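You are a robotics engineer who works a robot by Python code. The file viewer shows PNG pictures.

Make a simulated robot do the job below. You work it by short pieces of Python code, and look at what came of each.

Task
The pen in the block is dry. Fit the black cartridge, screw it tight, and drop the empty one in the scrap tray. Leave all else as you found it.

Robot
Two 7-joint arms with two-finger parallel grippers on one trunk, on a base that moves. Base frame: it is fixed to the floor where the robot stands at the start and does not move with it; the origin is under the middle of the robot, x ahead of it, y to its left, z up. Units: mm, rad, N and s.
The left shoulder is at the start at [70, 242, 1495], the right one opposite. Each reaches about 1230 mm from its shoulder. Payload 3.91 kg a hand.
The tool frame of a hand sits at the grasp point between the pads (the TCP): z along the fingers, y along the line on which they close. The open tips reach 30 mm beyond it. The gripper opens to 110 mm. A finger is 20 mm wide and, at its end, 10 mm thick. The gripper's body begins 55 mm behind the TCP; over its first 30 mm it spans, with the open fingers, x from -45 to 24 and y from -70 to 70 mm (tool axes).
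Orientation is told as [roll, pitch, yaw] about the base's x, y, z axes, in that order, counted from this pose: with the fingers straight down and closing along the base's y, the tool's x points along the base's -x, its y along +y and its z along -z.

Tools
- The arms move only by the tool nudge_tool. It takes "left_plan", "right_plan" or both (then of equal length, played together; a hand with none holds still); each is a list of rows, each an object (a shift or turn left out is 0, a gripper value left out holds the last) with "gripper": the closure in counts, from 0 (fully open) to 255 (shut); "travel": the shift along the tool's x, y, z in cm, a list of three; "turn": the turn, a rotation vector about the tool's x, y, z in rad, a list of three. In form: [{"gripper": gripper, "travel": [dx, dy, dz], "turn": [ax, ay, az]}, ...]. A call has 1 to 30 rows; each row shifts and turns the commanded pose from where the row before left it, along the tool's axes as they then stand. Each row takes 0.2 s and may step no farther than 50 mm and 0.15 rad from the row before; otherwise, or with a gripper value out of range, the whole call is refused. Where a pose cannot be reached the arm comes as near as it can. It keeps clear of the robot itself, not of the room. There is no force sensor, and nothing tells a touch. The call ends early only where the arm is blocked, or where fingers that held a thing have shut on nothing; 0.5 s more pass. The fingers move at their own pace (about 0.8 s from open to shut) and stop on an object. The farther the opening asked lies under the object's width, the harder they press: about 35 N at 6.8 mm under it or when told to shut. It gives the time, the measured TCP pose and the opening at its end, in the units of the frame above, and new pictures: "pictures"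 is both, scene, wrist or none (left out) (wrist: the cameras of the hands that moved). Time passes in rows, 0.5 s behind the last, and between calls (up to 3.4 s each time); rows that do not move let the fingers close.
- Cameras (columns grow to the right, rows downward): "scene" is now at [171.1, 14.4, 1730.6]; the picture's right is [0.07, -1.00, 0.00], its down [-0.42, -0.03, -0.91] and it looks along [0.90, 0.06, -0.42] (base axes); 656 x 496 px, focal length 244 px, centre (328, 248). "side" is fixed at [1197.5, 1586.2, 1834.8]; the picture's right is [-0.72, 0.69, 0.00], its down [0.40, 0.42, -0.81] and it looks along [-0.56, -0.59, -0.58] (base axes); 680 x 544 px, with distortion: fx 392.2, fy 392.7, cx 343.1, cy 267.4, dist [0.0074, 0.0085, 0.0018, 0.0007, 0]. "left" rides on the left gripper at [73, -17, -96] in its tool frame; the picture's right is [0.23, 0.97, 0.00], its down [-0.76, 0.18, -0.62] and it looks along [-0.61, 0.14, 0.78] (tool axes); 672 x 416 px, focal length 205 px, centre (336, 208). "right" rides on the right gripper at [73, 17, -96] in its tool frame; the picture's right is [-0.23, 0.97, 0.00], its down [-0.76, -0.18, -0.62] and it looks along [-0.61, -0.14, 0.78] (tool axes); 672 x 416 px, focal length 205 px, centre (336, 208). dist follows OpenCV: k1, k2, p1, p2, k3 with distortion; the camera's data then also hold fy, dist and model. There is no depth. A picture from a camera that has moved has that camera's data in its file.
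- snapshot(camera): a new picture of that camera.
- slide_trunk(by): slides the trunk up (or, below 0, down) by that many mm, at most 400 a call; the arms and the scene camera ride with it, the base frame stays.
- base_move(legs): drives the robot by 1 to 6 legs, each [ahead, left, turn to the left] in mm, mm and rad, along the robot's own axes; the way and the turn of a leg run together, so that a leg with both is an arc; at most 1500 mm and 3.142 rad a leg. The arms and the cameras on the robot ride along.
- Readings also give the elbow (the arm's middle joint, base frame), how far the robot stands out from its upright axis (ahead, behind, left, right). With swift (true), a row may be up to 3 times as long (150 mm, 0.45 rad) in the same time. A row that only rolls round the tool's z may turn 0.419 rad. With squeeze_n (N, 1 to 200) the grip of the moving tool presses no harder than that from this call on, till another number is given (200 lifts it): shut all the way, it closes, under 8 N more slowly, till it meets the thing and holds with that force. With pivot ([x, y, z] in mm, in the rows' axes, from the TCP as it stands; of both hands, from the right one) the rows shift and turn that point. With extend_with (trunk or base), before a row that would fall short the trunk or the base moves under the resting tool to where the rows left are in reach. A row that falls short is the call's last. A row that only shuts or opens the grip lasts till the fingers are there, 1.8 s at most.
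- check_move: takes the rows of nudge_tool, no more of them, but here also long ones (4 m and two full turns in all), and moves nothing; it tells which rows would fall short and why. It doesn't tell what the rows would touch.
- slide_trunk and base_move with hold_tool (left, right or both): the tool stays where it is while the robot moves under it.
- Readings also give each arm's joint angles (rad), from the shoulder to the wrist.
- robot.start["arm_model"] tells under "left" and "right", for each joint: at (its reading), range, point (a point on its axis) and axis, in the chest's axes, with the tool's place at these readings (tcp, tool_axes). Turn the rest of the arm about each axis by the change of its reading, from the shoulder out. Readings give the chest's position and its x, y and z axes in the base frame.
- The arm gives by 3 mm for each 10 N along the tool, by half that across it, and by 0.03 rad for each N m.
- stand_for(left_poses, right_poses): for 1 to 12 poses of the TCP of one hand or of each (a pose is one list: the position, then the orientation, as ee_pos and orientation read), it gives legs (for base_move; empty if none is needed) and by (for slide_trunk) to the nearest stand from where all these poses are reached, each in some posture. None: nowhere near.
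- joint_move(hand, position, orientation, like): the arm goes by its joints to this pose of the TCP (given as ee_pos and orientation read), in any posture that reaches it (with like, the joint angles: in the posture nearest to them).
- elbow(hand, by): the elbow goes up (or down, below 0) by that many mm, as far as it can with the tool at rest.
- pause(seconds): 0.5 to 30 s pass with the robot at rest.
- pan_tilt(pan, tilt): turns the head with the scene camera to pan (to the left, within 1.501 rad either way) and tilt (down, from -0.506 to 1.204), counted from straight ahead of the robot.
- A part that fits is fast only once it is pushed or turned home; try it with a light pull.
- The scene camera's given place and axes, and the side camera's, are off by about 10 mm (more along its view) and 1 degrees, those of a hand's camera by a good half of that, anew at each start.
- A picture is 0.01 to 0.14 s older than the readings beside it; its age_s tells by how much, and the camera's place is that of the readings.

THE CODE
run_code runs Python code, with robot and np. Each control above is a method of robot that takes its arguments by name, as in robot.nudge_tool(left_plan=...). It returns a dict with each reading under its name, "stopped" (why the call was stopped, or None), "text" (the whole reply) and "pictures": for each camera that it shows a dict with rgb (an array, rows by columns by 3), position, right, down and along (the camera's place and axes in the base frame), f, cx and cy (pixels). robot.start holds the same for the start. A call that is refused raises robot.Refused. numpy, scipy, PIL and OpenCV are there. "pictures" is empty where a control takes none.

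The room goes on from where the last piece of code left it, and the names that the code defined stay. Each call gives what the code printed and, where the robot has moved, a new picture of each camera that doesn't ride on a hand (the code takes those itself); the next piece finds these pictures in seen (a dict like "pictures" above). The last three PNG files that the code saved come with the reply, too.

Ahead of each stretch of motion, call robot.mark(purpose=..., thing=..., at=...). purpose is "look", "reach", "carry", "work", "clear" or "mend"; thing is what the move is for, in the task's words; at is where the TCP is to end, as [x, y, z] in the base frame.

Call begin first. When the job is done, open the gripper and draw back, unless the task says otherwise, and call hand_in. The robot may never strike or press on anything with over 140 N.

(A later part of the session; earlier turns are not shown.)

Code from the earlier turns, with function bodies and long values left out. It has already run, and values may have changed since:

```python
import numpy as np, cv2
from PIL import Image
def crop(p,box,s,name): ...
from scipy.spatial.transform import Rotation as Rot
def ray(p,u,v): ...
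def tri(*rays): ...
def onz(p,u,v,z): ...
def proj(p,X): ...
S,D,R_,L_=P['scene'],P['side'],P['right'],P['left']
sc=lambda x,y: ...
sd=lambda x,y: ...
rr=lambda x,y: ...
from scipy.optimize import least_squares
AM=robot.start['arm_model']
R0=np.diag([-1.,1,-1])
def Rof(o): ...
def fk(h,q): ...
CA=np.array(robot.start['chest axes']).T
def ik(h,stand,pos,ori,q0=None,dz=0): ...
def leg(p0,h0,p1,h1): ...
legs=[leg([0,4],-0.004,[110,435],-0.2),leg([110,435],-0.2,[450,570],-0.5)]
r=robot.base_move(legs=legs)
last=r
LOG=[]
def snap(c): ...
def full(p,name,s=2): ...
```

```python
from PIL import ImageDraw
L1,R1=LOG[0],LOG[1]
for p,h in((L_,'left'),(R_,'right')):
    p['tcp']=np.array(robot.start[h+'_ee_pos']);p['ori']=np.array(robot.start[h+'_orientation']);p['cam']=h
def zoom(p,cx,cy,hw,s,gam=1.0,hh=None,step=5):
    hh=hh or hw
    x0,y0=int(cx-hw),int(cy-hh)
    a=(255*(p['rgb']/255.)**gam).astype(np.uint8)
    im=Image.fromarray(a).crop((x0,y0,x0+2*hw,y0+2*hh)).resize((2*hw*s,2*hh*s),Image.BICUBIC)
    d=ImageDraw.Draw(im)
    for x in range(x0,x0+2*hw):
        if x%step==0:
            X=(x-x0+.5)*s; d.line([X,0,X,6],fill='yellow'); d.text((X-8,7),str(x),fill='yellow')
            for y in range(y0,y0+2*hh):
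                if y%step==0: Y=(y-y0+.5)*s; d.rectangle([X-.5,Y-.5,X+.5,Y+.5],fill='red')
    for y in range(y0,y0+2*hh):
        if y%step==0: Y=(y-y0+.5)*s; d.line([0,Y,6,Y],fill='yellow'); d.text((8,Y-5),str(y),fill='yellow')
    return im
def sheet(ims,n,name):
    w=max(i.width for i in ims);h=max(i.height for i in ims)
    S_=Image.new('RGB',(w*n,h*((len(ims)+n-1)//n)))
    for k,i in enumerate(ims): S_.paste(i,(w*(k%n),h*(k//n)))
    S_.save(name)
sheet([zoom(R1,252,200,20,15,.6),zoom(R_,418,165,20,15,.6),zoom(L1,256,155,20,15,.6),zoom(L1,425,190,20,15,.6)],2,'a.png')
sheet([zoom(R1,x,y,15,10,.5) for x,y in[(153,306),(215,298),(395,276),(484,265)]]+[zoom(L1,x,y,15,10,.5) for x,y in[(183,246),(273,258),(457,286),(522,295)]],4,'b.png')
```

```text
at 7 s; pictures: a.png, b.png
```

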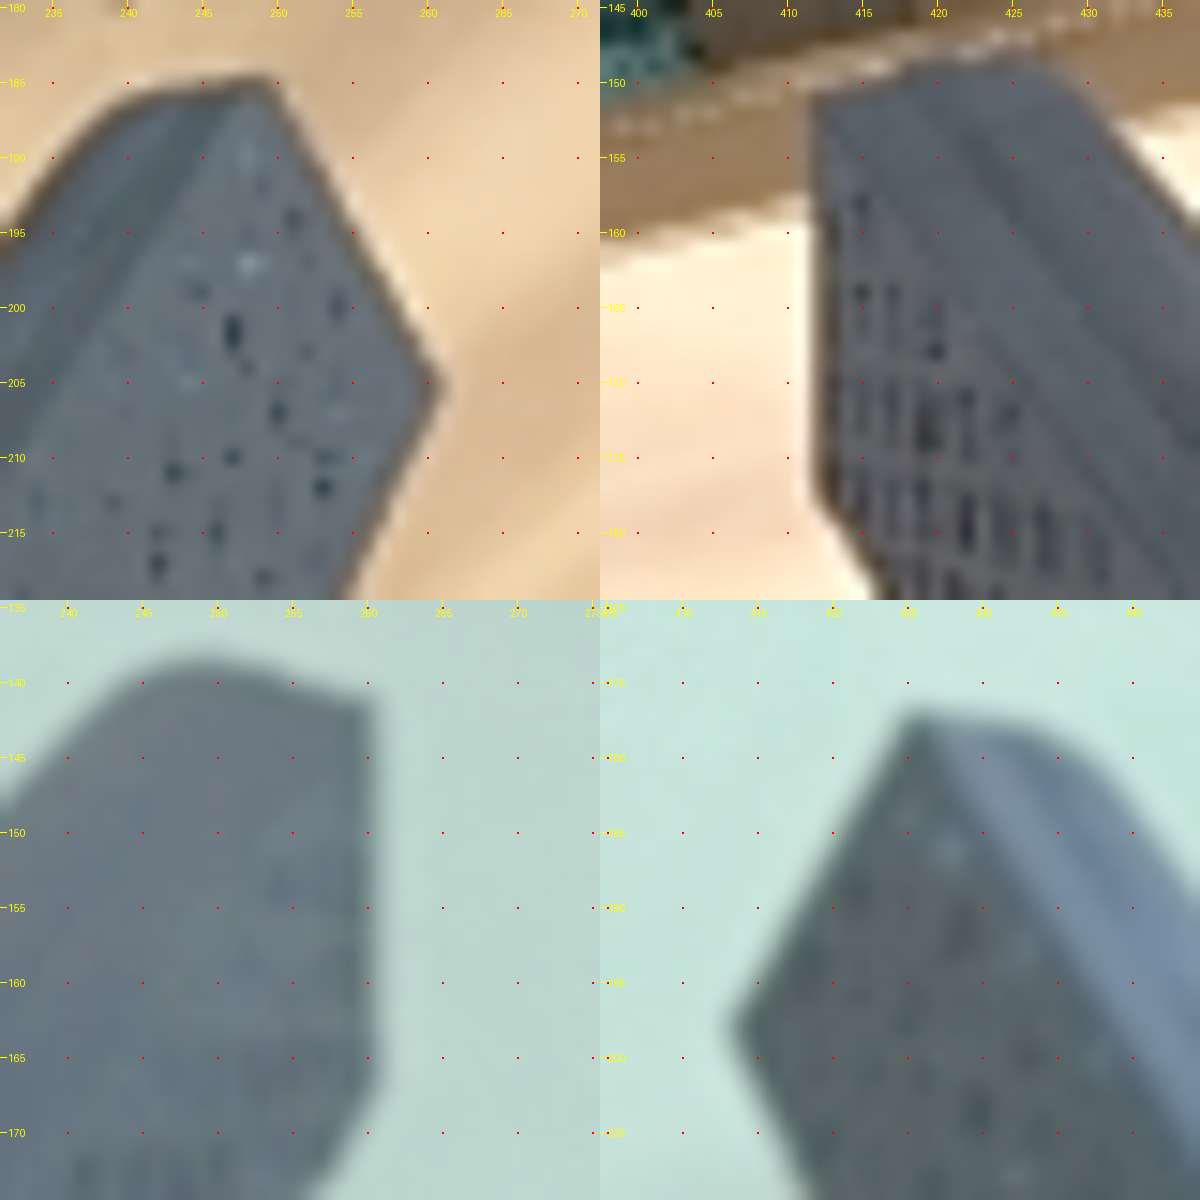

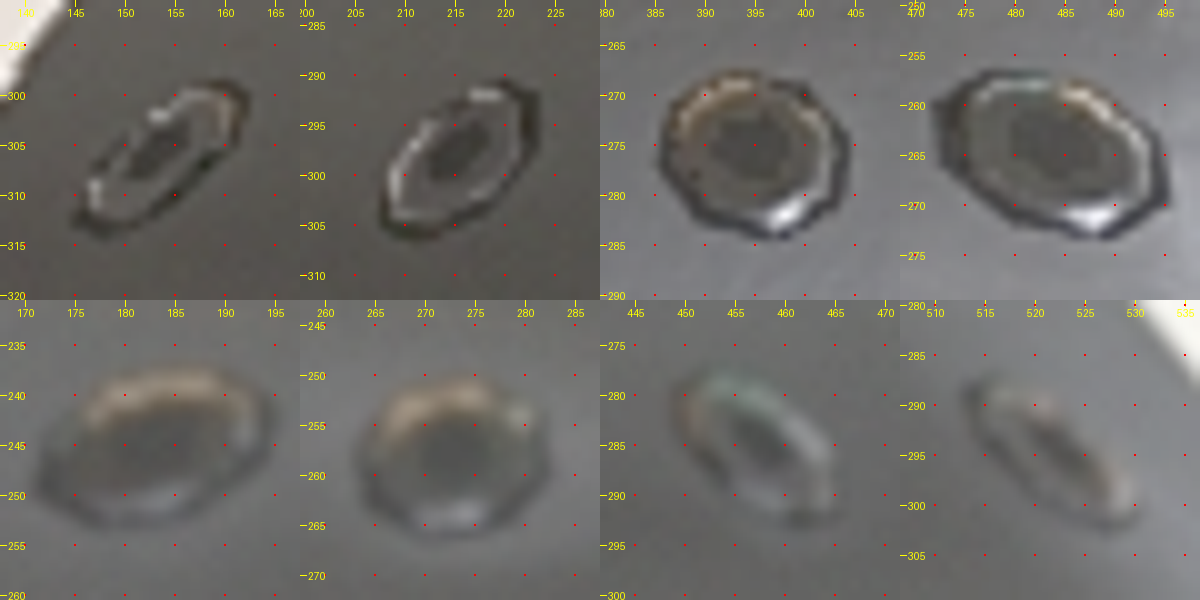

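```python
def nominal(p):
    Rt=Rof(p['ori']); return Rt.T@(p['position']-p['tcp']), Rt.T@np.c_[p['right'],p['down'],p['along']]
for p in (L_,L1,R_,R1): a,b=nominal(p); print(a.round(2),b.T.round(4).tolist())
def nomcam(s):
    c=np.array([73.,17*s,-96]); al=np.array([-0.6065,-0.1418*s,0.7823]); ri=np.array([-0.2277*s,0.9737,0]); al/=np.linalg.norm(al); ri-=al*(ri@al); ri/=np.linalg.norm(ri)
    return c,np.c_[ri,np.cross(al,ri),al]
NOM={'left':nomcam(-1),'right':nomcam(1)}
F=204.7
def camT(h,e): c,Rc=NOM[h]; return c+e[:3],Rot.from_rotvec(e[3:6]).as_matrix()@Rc
def pjt(h,e,X):
    c,Rc=camT(h,e); d=(np.array(X,float)-c)@Rc; return np.stack([335.5+F*d[...,0]/d[...,2],207.5+F*d[...,1]/d[...,2]],-1)
TIP={'right':[(1,-55,249.3,184.4),(-1,-55,261.4,205.4),(1,55,411.5,150.8),(-1,55,411.6,177.7)],
     'left':[(1,-55,260.4,141.2),(-1,-55,260.6,167.2),(1,55,425,176.6),(-1,55,413.1,198)]}
SCR={'right':[(153.5,306.2),(215.3,298.3),(395,275.9),(483.5,264.9)],'left':[(183,245.5),(272.9,258.3),(457.3,285.4),(521.5,295)]}
def res_tool(x):
    E={'left':x[:6],'right':x[6:12]}; sx,y1,y2,sz,hw,tz=x[12:18]; r=[]
    for h in E:
        for s,y,u,v in TIP[h]: r+=list((pjt(h,E[h],[s*hw,y,tz])-[u,v])/.3)
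        for y,uv in zip((-y1,-y2,y2,y1),SCR[h]): r+=list((pjt(h,E[h],[sx,y,sz])-uv)/.3)
        r+=list(E[h][:3]/4)+list(E[h][3:]/.008)
    r+=[(hw-10)/.5,(tz-30)/.5]
    return np.array(r)
x0=np.r_[np.zeros(12),24,45,25,-65,10,30]
s=least_squares(res_tool,x0); XC=s.x; print(s.x.round(3),s.fun.round(1)); print(np.sqrt(np.diag(np.linalg.inv(s.jac.T@s.jac))).round(3))
E={'left':XC[:6],'right':XC[6:12]}
def cray(p,u,v):
    c,Rc=camT(p['cam'],E[p['cam']]); Rt=Rof(p['ori']); d=Rt@Rc@np.array([(u-335.5)/F,(v-207.5)/F,1]); return p['tcp']+Rt@c,d/np.linalg.norm(d)
def cproj(p,X,e=None): return pjt(p['cam'],E[p['cam']] if e is None else e,(np.array(X,float)-p['tcp'])@Rof(p['ori']))
S1=seen['scene']; D1=seen['side']
print('black',tri(cray(R_,343.3,234),cray(R1,193.5,163.5)),'blue',tri(cray(R_,337.5,218.5),cray(R1,162.5,144.5)),'corner',tri(cray(R_,263,192),cray(R1,139.5,168)))
print('ring',tri(cray(R_,605.5,198),sd(694,626)),tri(cray(R_,605.5,198),ray(S1,320.5,405)))
```

```text
[ 71.9  -16.7  -98.06] [[0.2273, 0.9738, 0.0007], [-0.7612, 0.1781, -0.6236], [-0.6075, 0.1413, 0.7817]]
[ 71.54 -18.41 -96.2 ] [[0.2287, 0.9735, -0.0013], [-0.7618, 0.1781, -0.6229], [-0.606, 0.1434, 0.7824]]
[ 72.78  16.28 -95.98] [[-0.2291, 0.9735, -0.0027], [-0.761, -0.1808, -0.623], [-0.6069, -0.1407, 0.7822]]
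[ 70.38  16.89 -96.68] [[-0.2256, 0.9742, 0.0018], [-0.7616, -0.1752, -0.6238], [-0.6075, -0.142, 0.7816]]
[-6.9980e+00 -1.5270e+00  2.9140e+00  1.3000e-02 -1.0000e-02  8.0000e-03
 -3.5890e+00  3.4630e+00  4.0840e+00  1.0000e-03  8.0000e-03 -6.0000e-03
  2.2735e+01  4.5226e+01  2.4853e+01 -6.2465e+01  9.4020e+00  2.9891e+01] [ 0.3 -1.2  0.2  1.5  0.3 -0.5 -1.5  0.3  0.1 -0.5 -0.1  0.6  0.1  0.3
  0.1 -0.4 -1.7 -0.4  0.7  1.7 -1.3  1.1 -0.   0.5 -0.7  0.2  0.4  1.2
 -0.1 -1.9  0.1 -0.5  0.   0.2 -0.2  0.2  0.1  0.  -0.9  0.9  1.   0.1
  1.  -0.8 -1.2 -0.2]
[0.658 0.259 0.617 0.001 0.005 0.002 0.652 0.284 0.629 0.001 0.005 0.002
 0.6   0.348 0.203 0.579 0.081 0.493]
black (array([1076.3, -144.1,  892.5]), [0.1, 0.1]) blue (array([1036.1, -146.5,  894. ]), [0.3, 0.3]) corner (array([1002.7, -294.6,  815.5]), [2.2, 2.2])
ring (array([1088.5,  283.9,  887.3]), [2.8, 2.8]) (array([1101.3,  296.5,  878.9]), [0.3, 0.3])
at 7 s; pictures: none, as the robot has not moved
```

```python
def setpose(p):
    c,Rc=NOM[p['cam']]; M=np.c_[p['right'],p['down'],p['along']]; U,_,V=np.linalg.svd(M); Rt=U@V@Rc.T
    p['tcp']=p['position']-Rt@c; p['ori']=Rot.from_matrix(Rt@R0).as_euler('xyz'); return p
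for p in (L_,L1,R_,R1): setpose(p); print(p['tcp'].round(2),p['ori'].round(4))
def snap(c):
    p=robot.snapshot(camera=c)['pictures'][c]; p['cam']=c
    if c in NOM: setpose(p); p['w']=last[c+'_grip_width']
    LOG.append(p); return p
YAW={'left':-0.5,'right':-0.5}
def cur(h):
    p=robot.snapshot(camera=h)['pictures'][h]; p['cam']=h; setpose(p); o=p['ori'].copy()
    o[2]+=2*np.pi*round((YAW[h]-o[2])/2/np.pi); return np.r_[p['tcp'],o]
def cnt(w): return int(round(255*(1-w/110)))
def rows_from(poses,grip=None):
    out=[]
    for k,(a,b) in enumerate(zip(poses[:-1],poses[1:])):
        Ra,Rb=Rof(a[3:]),Rof(b[3:])
        row={'travel':(Ra.T@(b[:3]-a[:3])/10).tolist(),'turn':Rot.from_matrix(Ra.T@Rb).as_rotvec().tolist()}
        if grip is not None and k==0: row['gripper']=grip
        out.append(row)
    return out
def prof(n,r=2):
    w=np.minimum(1,np.minimum(np.arange(1,n+1),np.arange(n,0,-1))/(r+1)); return np.r_[0,np.cumsum(w)/w.sum()]
def bez(pts,n,r=2):
    from math import comb
    pts=np.array(pts,float); m=len(pts)-1
    return [sum(comb(m,i)*t**i*(1-t)**(m-i)*pts[i] for i in range(m+1)) for t in prof(n,r)]
def mx(rows): return max(np.linalg.norm(r.get('travel',[0]))for r in rows)*10,max(np.linalg.norm(r.get('turn',[0])) for r in rows)
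def go(**k):
    global last
    last=robot.nudge_tool(**k)
    print('t',last['t'],'stopped',last['stopped'])
    for h in('left','right'):
        if h+'_plan' in k: print(h,cur(h).round(3).tolist(),'read',last[h+'_ee_pos'],'w',last[h+'_grip_width'],last[h+'_joint angles'],last[h+'_elbow'])
    return last
print('black',tri(cray(R_,343.3,234),cray(R1,193.5,163.5)),'ring',tri(cray(R_,605.5,198),ray(S1,320.5,405)))
lp=rows_from(bez([cur('left'),[1125,345,1030,0,0,-3.3]],22),cnt(50))
rp=rows_from(bez([cur('right'),[1075,65,990,0,0,0.25]],22),cnt(35))
print(mx(lp),mx(rp)); print(robot.check_move(left_plan=lp,right_plan=rp)['text'])
```

```text
[ 711.82  527.04 1030.43] [-0.0004  0.0009 -0.0004]
[1326.26  689.16 1030.9 ] [-0.0017  0.0024 -0.499 ]
[ 878.87 -118.17 1067.59] [-0.0004  0.0002 -0.0004]
[1166.53   42.16 1069.26] [-0.003   0.0012 -0.4968]
black (array([1078.3, -145.7,  892.4]), [1.3, 1.3]) ring (array([1101.8,  296.4,  879.6]), [0.5, 0.5])
(np.float64(19.934225575922028), np.float64(0.14005158405455148)) (np.float64(6.1607735506862324), np.float64(0.03734236825214291))
every row is in reach
at 7 s; pictures: scene, side
```

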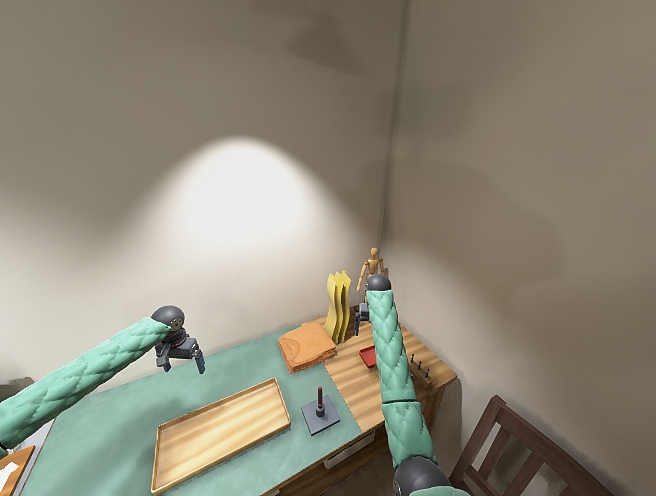

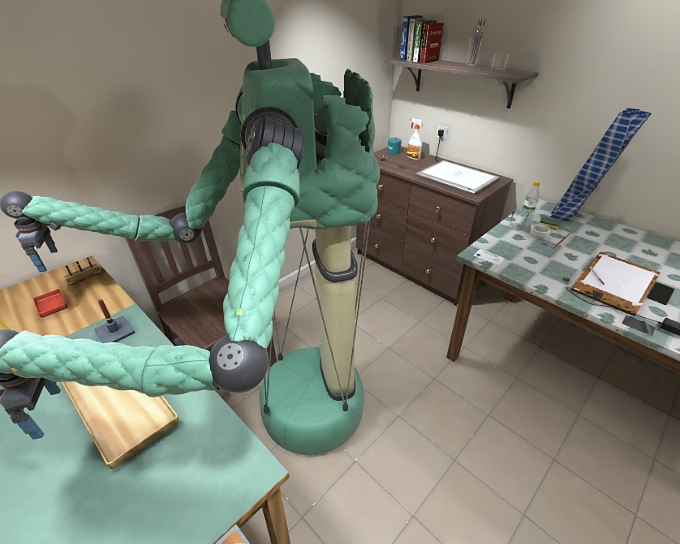

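```python
robot.mark(purpose='reach',thing='pen barrel',at=[1125,345,1030])
YAW={'left':-3.3,'right':.25}
go(left_plan=lp,right_plan=rp)
L2=snap('left');R2=snap('right');full(L2,'a.png');full(R2,'b.png')
```

```text
t 12.4 stopped None
left [1123.349, 345.197, 1030.323, -0.002, -0.003, -3.297] read [1124.2, 347.0, 1029.9] w 50.0 [0.843, 0.658, -1.159, 1.861, 1.009, -1.651, -1.74] [1075.6, 847.6, 1208.6]
right [1073.817, 67.176, 989.653, 0.002, 0.003, 0.249] read [1073.5, 65.7, 988.9] w 34.8 [0.414, 0.045, -0.234, 1.604, 0.147, -1.988, -0.49] [611.5, 189.2, 1016.3]
at 12 s; pictures: scene, side, a.png, b.png
```

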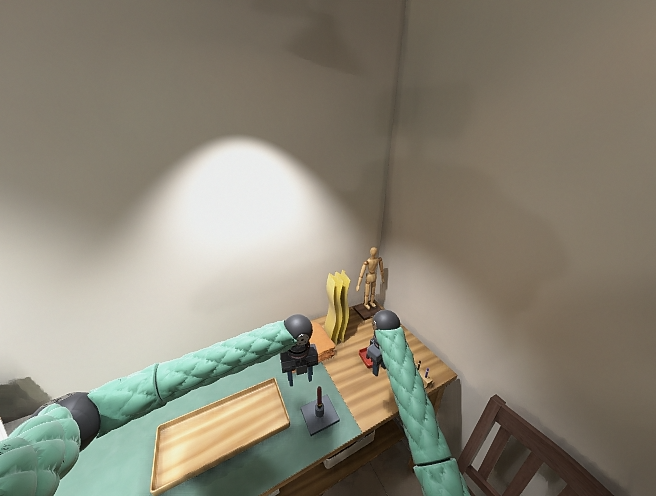

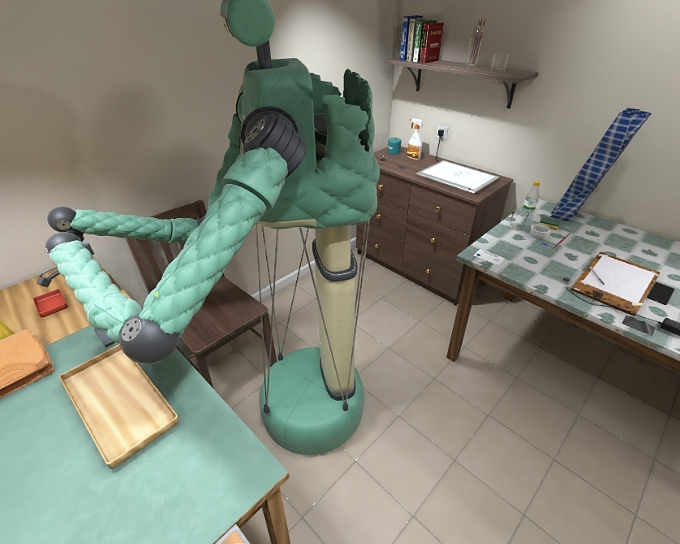

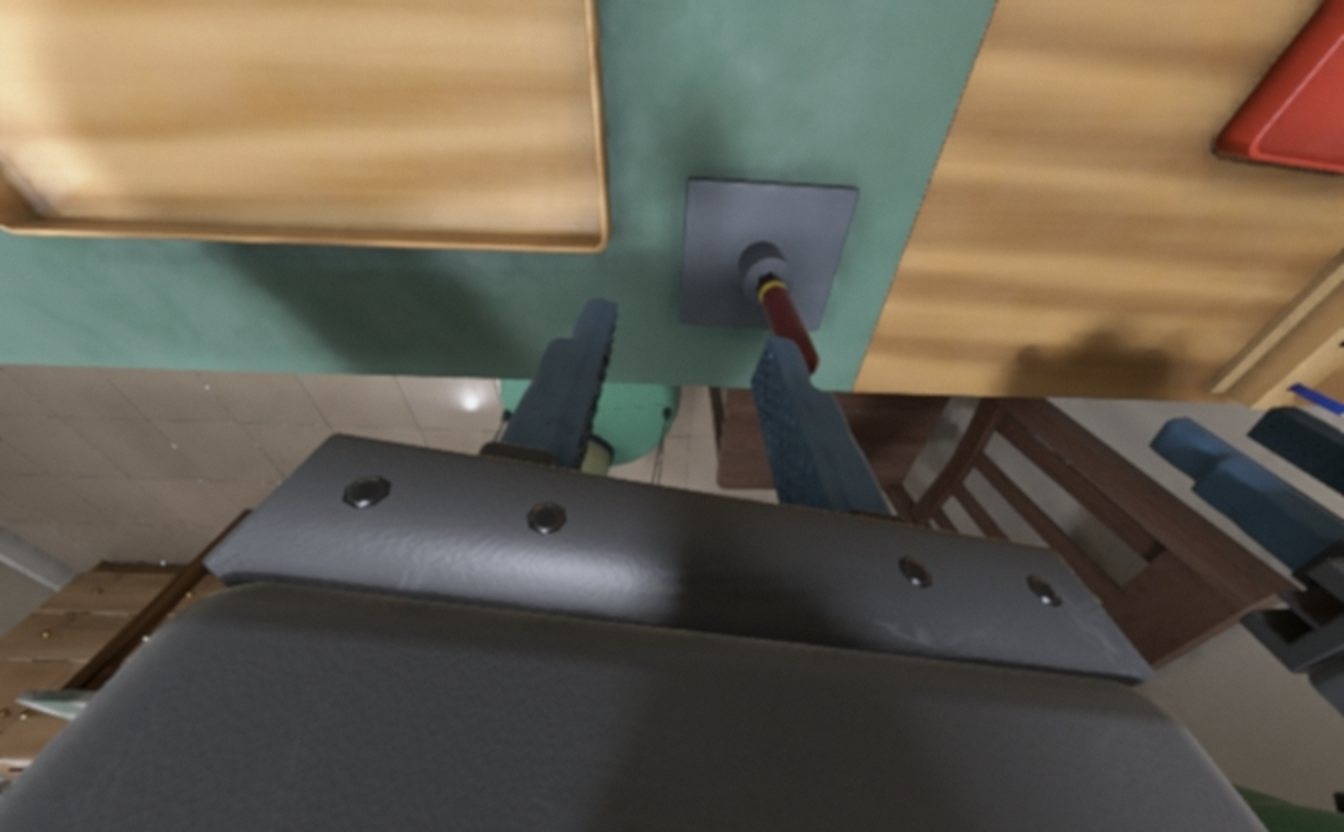

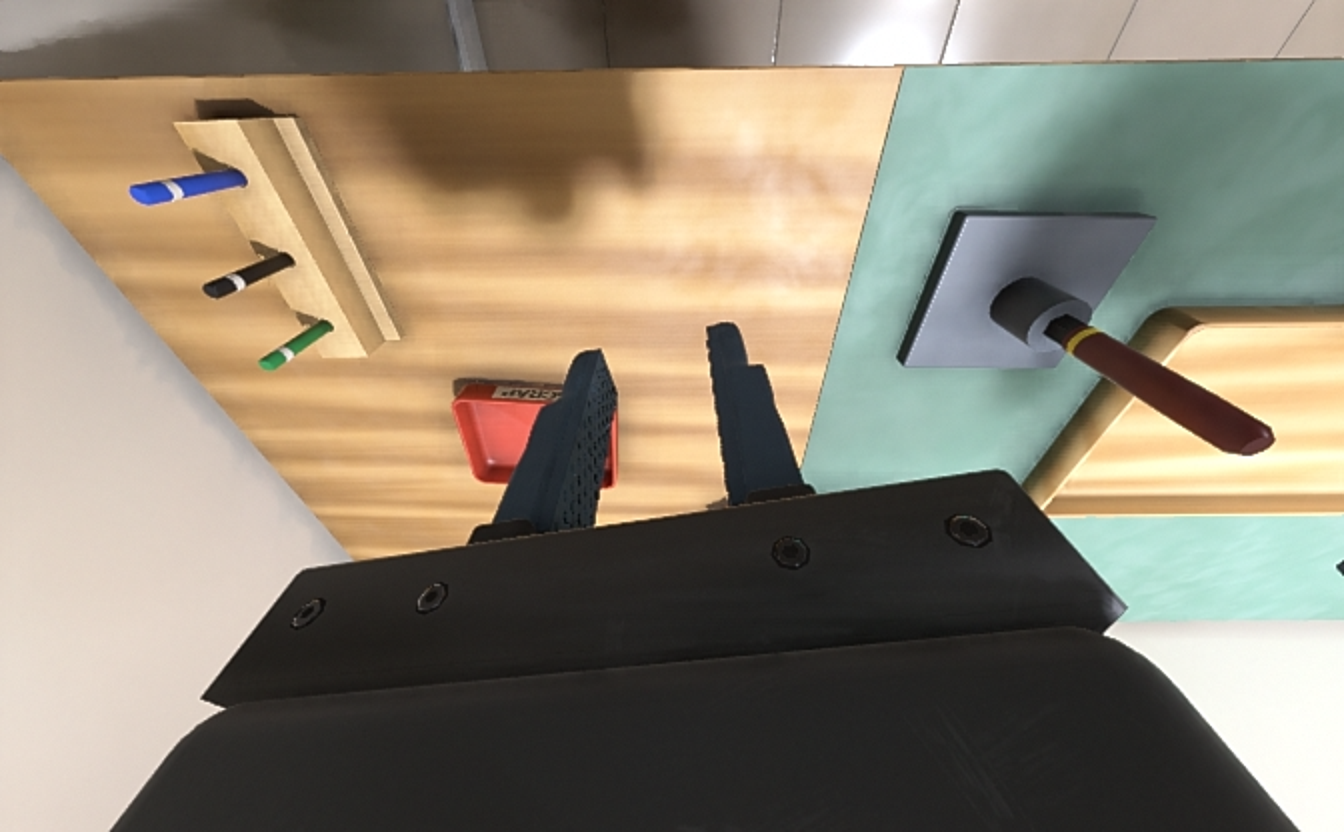

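```python
zoom(L2,385,137,55,10,.7).save('a.png')
zoom(R2,545,165,100,7,.7,hh=70,step=10).save('b.png')
zoom(R_,600,190,72,9,.7,hh=52,step=10).save('c.png')
```

```text
at 12 s; pictures: a.png, b.png, c.png
```

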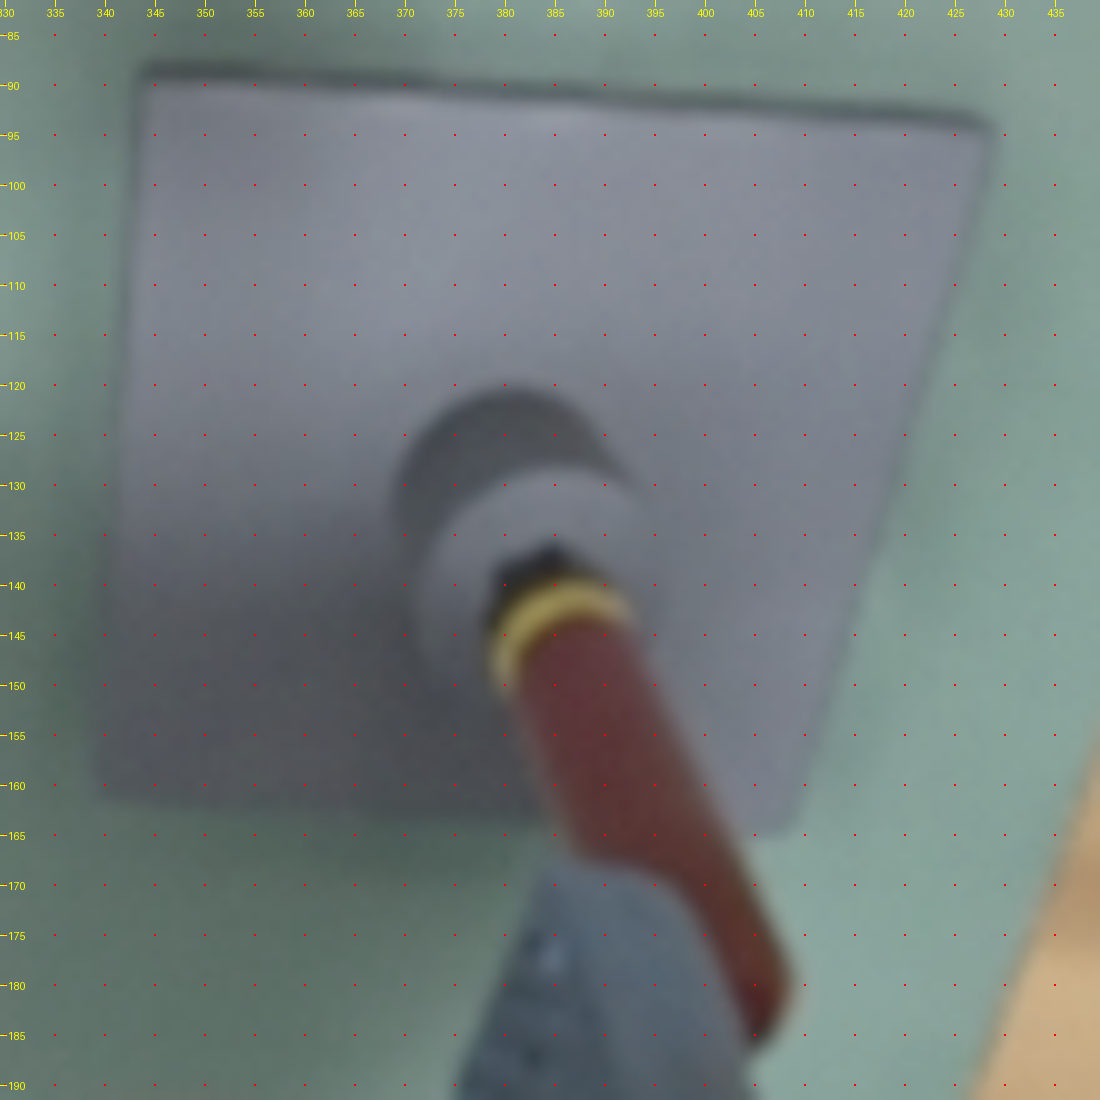

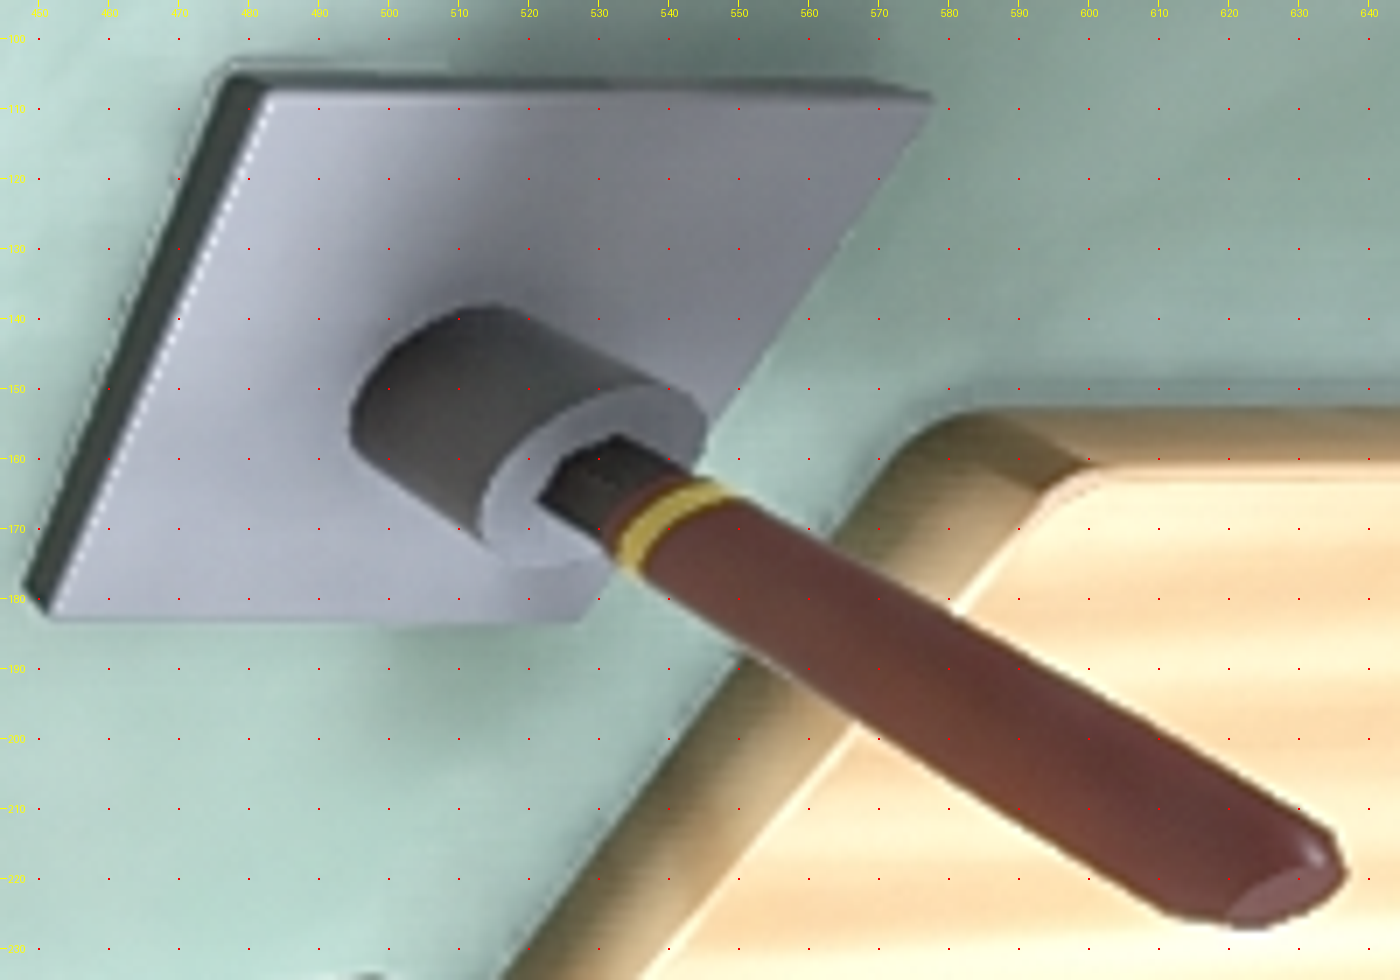

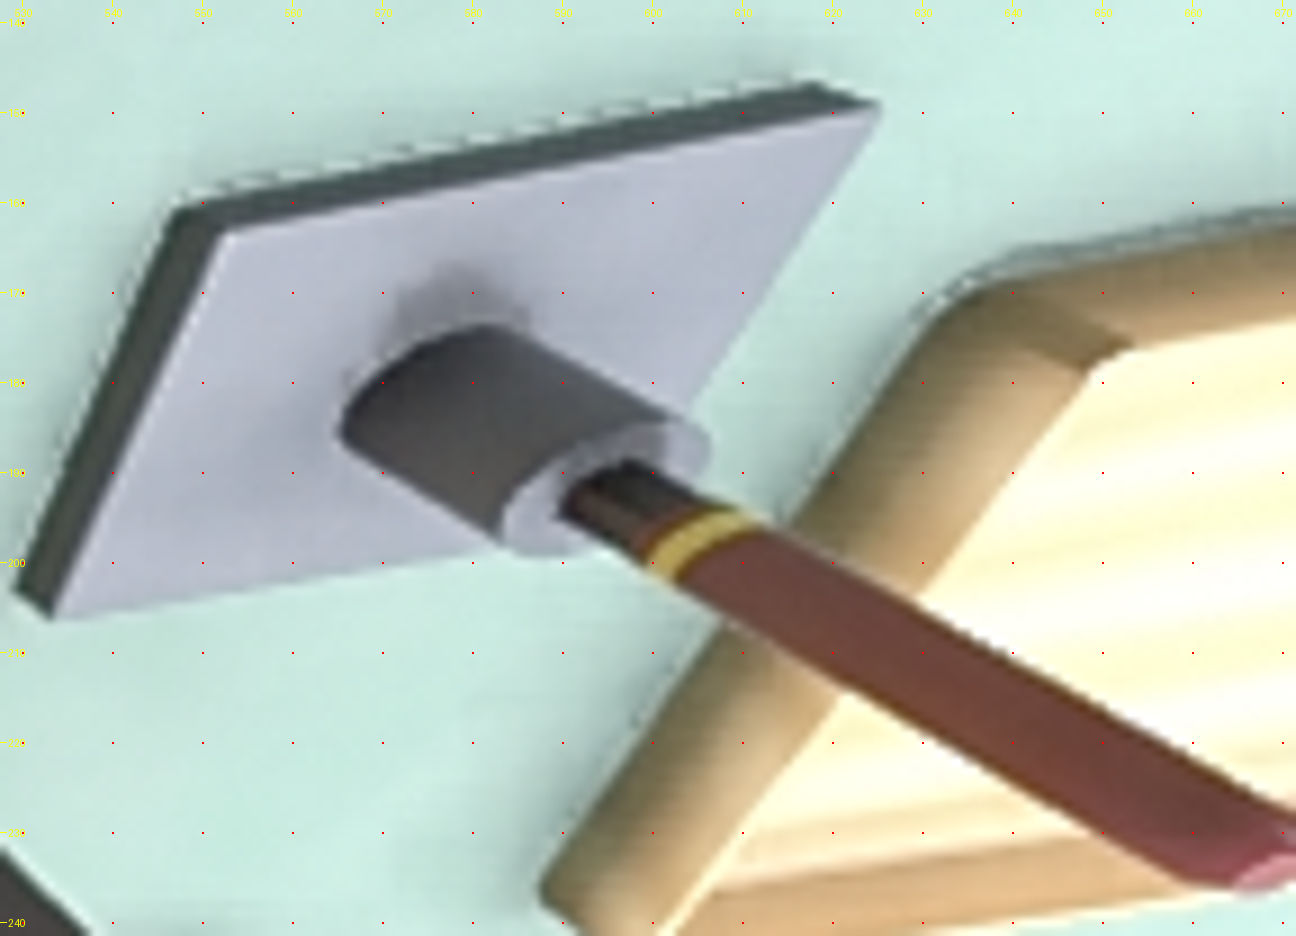

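```python
PIC={'R0':R_,'R1':R1,'R2':R2,'L0':L_,'L1':L1,'L2':L2}
OBS=[('R2','A',482.4,107.3,.4),('R2','B',577.8,108.6,.4),('R2','C',527,183.4,.4),('R2','D',451.3,182.8,.4),
('R0','A',552,163.3,.4),('R0','B',625.3,149,.4),('R0','D',533,206.3,.4),
('L2','C',343.8,89.6,.4),('L2','D',428.7,94.2,.4),('L2','A',408.7,165.2,.4),('L2','B',338.8,161.3,.5),
('R0','corner',262.5,192,1),('R1','corner',139.5,168,.7),
('R0','mat',525.3,132.3,.7),('R2','mat',451.3,33.5,.7),('L2','mat',426,195,.7),('L0','mat',227,224.5,2),
('R0','black',343.3,234,.7),('R1','black',193.5,163.5,.7),('R2','black',106,145,.7),
('R0','blue',337.5,218.5,.7),('R1','blue',162.5,144.5,.7),('R2','blue',70,97,.7),
('R0','green',348.3,248,.7),('R1','green',220.5,181,.7),('R2','green',133.5,182,.7),
('R2','top',627,222.5,1),('R0','top',668.5,234,1)]
def BA(verbose=True):
    global E,W,DP
    names=sorted({o[1] for o in OBS}-set('ABCD')); pics=sorted({o[0] for o in OBS})
    X0=[tri(*[cray(PIC[o[0]],o[2],o[3]) for o in OBS if o[1]==n])[0] for n in names]
    def unpack(x):
        cx,cy,cz,a,b,th=x[18:24]; W={n:x[24+3*i:27+3*i] for i,n in enumerate(names)}
        for n,(i,j) in dict(A=(-1,-1),B=(-1,1),C=(1,1),D=(1,-1)).items(): W[n]=np.array([cx+i*a*np.cos(th)-j*b*np.sin(th),cy+i*a*np.sin(th)+j*b*np.cos(th),cz])
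        k=24+3*len(names); return W,{p:x[k+6*i:k+6*i+6] for i,p in enumerate(pics)}
    def f(x):
        W,DP=unpack(x); E={'left':x[:6],'right':x[6:12]}; r=[]
        for pn,n,u,v,sg in OBS:
            p=PIC[pn]; d=DP[pn]; r+=list((pjt(p['cam'],E[p['cam']],(W[n]-p['tcp']-d[:3])@Rof(p['ori']+d[3:]))-[u,v])/sg)
        for d in DP.values(): r+=list(d[:3]/.7)+list(d[3:]/.0015)
        return np.r_[r,res_tool(x[:18])]
    s=least_squares(f,np.r_[XC,1101,295,825,55,55,0,np.ravel(X0),np.zeros(6*len(pics))],x_scale='jac')
    W,DP=unpack(s.x); E={'left':s.x[:6],'right':s.x[6:12]}; sd_=np.sqrt(np.diag(np.linalg.pinv(s.jac.T@s.jac)))
    np.set_printoptions(suppress=True,linewidth=160)
    print('E',s.x[:18].round(3),'\nsd',sd_[:24].round(3),'\nplate',s.x[18:24].round(3)); print({k:v.round(1).tolist() for k,v in W.items()})
    for k,v in DP.items(): print(k,v.round(4))
    print([(o[0],o[1],s.fun[2*i:2*i+2].round(1).tolist()) for i,o in enumerate(OBS) if abs(s.fun[2*i:2*i+2]).max()>1.3],'cost',2*s.cost,len(s.fun)-len(s.x))
    return s
s=BA()
```

```text
E [ -6.866   0.526   2.302   0.024  -0.008   0.022  -3.845   2.116   3.534  -0.005   0.012  -0.01   24.439  43.254  23.701 -64.006   9.422  29.934] 
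sd [0.344 0.215 0.541 0.001 0.003 0.001 0.341 0.231 0.542 0.001 0.003 0.001 0.418 0.324 0.186 0.562 0.08  0.492 0.602 0.671 1.176 0.212 0.231 0.003] 
plate [1098.44   295.356  827.458   49.539   54.755    0.014]
{'black': [1079.8, -144.7, 891.1], 'blue': [1039.4, -147.3, 891.8], 'corner': [1006.4, -298.7, 811.1], 'green': [1120.4, -142.4, 890.6], 'mat': [987.5, 193.0, 803.0], 'top': [1101.3, 296.9, 964.8], 'A': [1049.7, 239.9, 827.5], 'B': [1048.1, 349.4, 827.5], 'C': [1147.2, 350.8, 827.5], 'D': [1148.7, 241.3, 827.5]}
L0 [-1.8261 -4.1     2.0499 -0.0074 -0.0008 -0.008 ]
L2 [ 1.324   2.6571 -1.1811 -0.0042  0.0019 -0.0001]
R0 [ 0.1395 -0.5133  0.699  -0.0011 -0.0007  0.0001]
R1 [ 0.1988  0.8533 -0.8176  0.0018  0.0003 -0.0005]
R2 [ 0.1638  1.103  -0.7502 -0.0002 -0.0002 -0.0021]
[('L2', 'C', [-2.3, 0.2]), ('L2', 'D', [1.7, -0.5]), ('R0', 'corner', [-1.0, 1.5]), ('R0', 'mat', [-0.7, -3.7]), ('R2', 'mat', [2.1, 3.2]), ('L2', 'mat', [-6.5, -5.6]), ('L0', 'mat', [-32.2, -7.2])] cost 1481.7009627537586 60
at 12 s; pictures: none, as the robot has not moved
```

```python
OBS=[o for o in OBS if o[0]!='L0']
s=BA()
def overlay(p,cx,cy,hw,s_,circles,hh=None,gam=.7,dp=None,step=10):
    hh=hh or hw; im=zoom(p,cx,cy,hw,s_,gam,hh,step); d=ImageDraw.Draw(im); x0,y0=int(cx-hw),int(cy-hh)
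    q=dict(p)
    if dp is not None: q['tcp']=p['tcp']+dp[:3]; q['ori']=p['ori']+dp[3:]
    for (x,y,z,r) in circles:
        a=np.linspace(0,2*np.pi,40); uv=cproj(q,np.c_[x+r*np.cos(a),y+r*np.sin(a),z+0*a]); d.line([((u-x0+.5)*s_,(v-y0+.5)*s_) for u,v in uv],fill='cyan')
    return im
px,py,pz=s.x[18:21]
cs=[(px,py,pz,16),(px,py,pz+30,16),(px,py,pz+48,8),(px,py,pz+125,8),(px,py,pz+135,4)]
overlay(R2,545,165,100,7,cs,70,dp=DP['R2']).save('b.png');overlay(L2,385,137,55,8,cs,dp=DP['L2']).save('a.png')
```

```text
E [ -6.92   -1.375   2.885   0.014  -0.01    0.009  -3.499   3.293   4.057  -0.      0.008  -0.007  22.971  45.034  24.741 -62.614   9.408  29.892] 
sd [0.348 0.227 0.543 0.001 0.003 0.001 0.345 0.23  0.543 0.001 0.003 0.001 0.404 0.309 0.18  0.557 0.08  0.492 0.602 0.679 1.17  0.211 0.229 0.003] 
plate [1097.398  290.137  830.877   49.033   53.999    0.018]
{'black': [1078.9, -144.8, 893.4], 'blue': [1038.7, -147.2, 894.1], 'corner': [1005.6, -297.6, 815.2], 'green': [1119.3, -142.8, 893.0], 'mat': [986.9, 181.7, 818.9], 'top': [1098.5, 290.3, 967.2], 'A': [1049.4, 235.2, 830.9], 'B': [1047.4, 343.2, 830.9], 'C': [1145.4, 345.0, 830.9], 'D': [1147.4, 237.0, 830.9]}
L2 [ 0.2316  0.0184 -0.1242 -0.0002  0.0004 -0.0003]
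R0 [ 0.4469 -0.1083  0.9588  0.0001 -0.0012  0.0002]
R1 [-0.2308  0.5561 -0.5017  0.0011  0.0005 -0.0007]
R2 [-0.4478 -0.4662 -0.3328 -0.0003  0.0003  0.0004]
[('L2', 'A', [-1.4, -0.8]), ('R0', 'corner', [-1.0, 1.5])] cost 48.82340632875498 58
at 12 s; pictures: b.png, a.png
```

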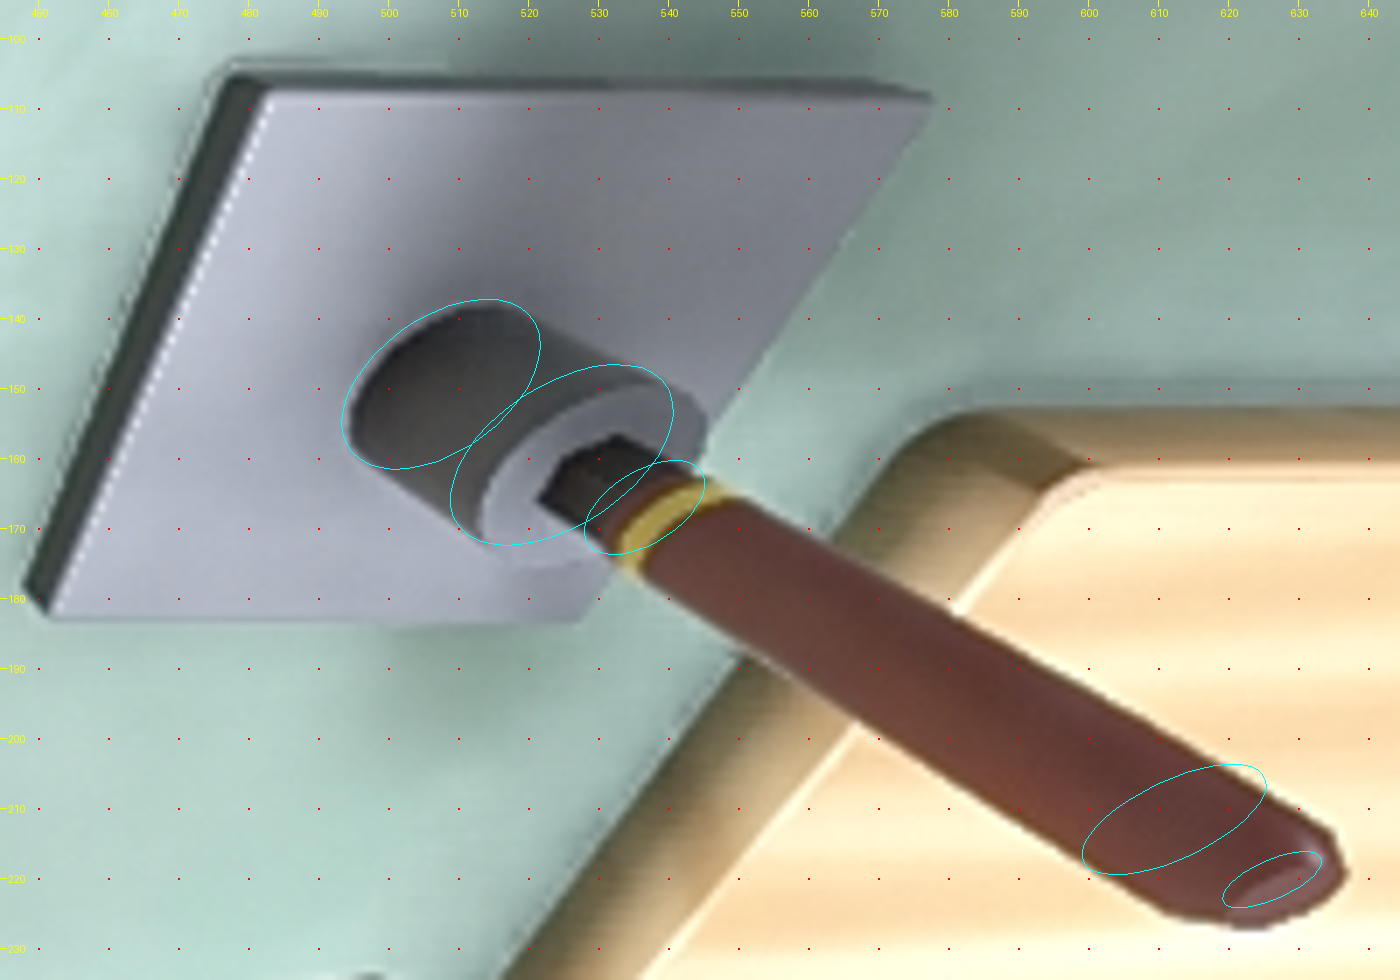

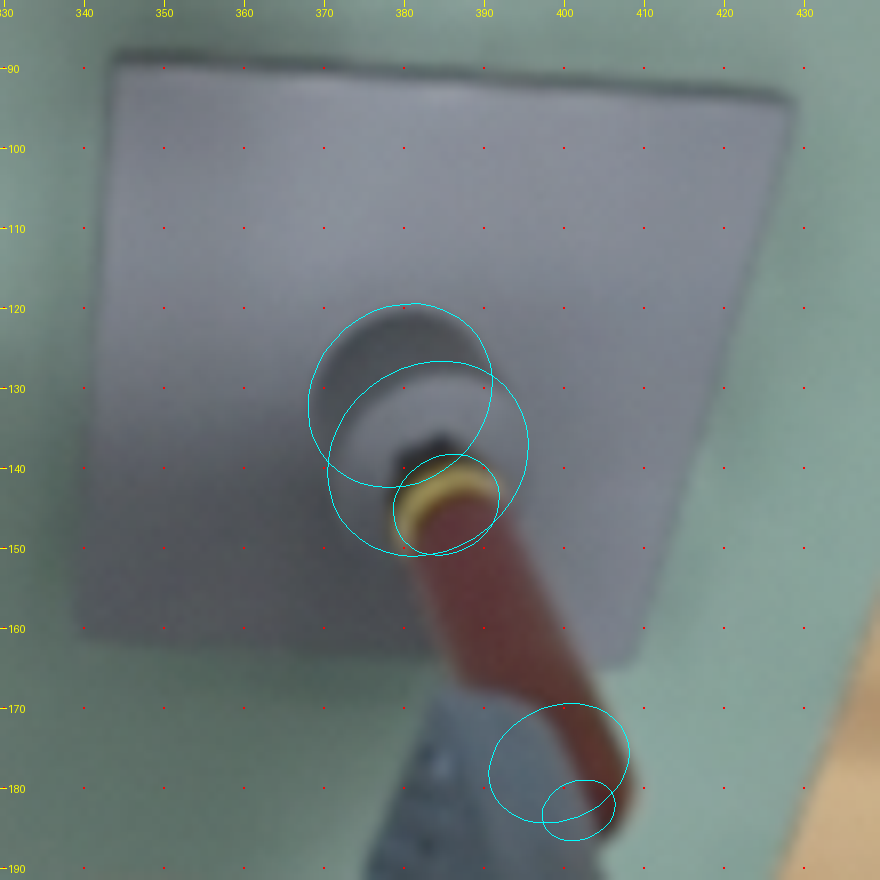

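```python
PX,PY=1097.5,290.2
a=cur('left'); y1=-4.3; ys=np.linspace(a[5],y1,4)
lp=rows_from(bez([a,[PX,PY,1030,0,0,ys[1]],[PX,PY,1015,0,0,ys[2]],[PX,PY,948,0,0,y1]],11),cnt(40)); print(mx(lp))
robot.mark(purpose='reach',thing='pen barrel',at=[PX,PY,948])
YAW['left']=y1; go(left_plan=lp)
L3=snap('left');R3=snap('right')
cs=[(PX,PY,831,15),(PX,PY,866,15),(PX,PY,879,8),(PX,PY,962,8),(PX,PY,967,4)]
overlay(L3,340,160,100,6,cs,100).save('a.png');overlay(R3,545,165,100,6,cs,80).save('b.png')
```

```text
(np.float64(16.92400029308818), np.float64(0.11146065927162606))
t 15.1 stopped None
left [1098.424, 291.86, 948.385, 0.001, 0.0, -4.303] read [1097.9, 290.0, 947.5] w 39.9 [0.916, 0.565, -1.382, 1.726, 0.995, -1.475, -2.67] [1085.3, 791.8, 1210.5]
at 15 s; pictures: scene, side, a.png, b.png
```

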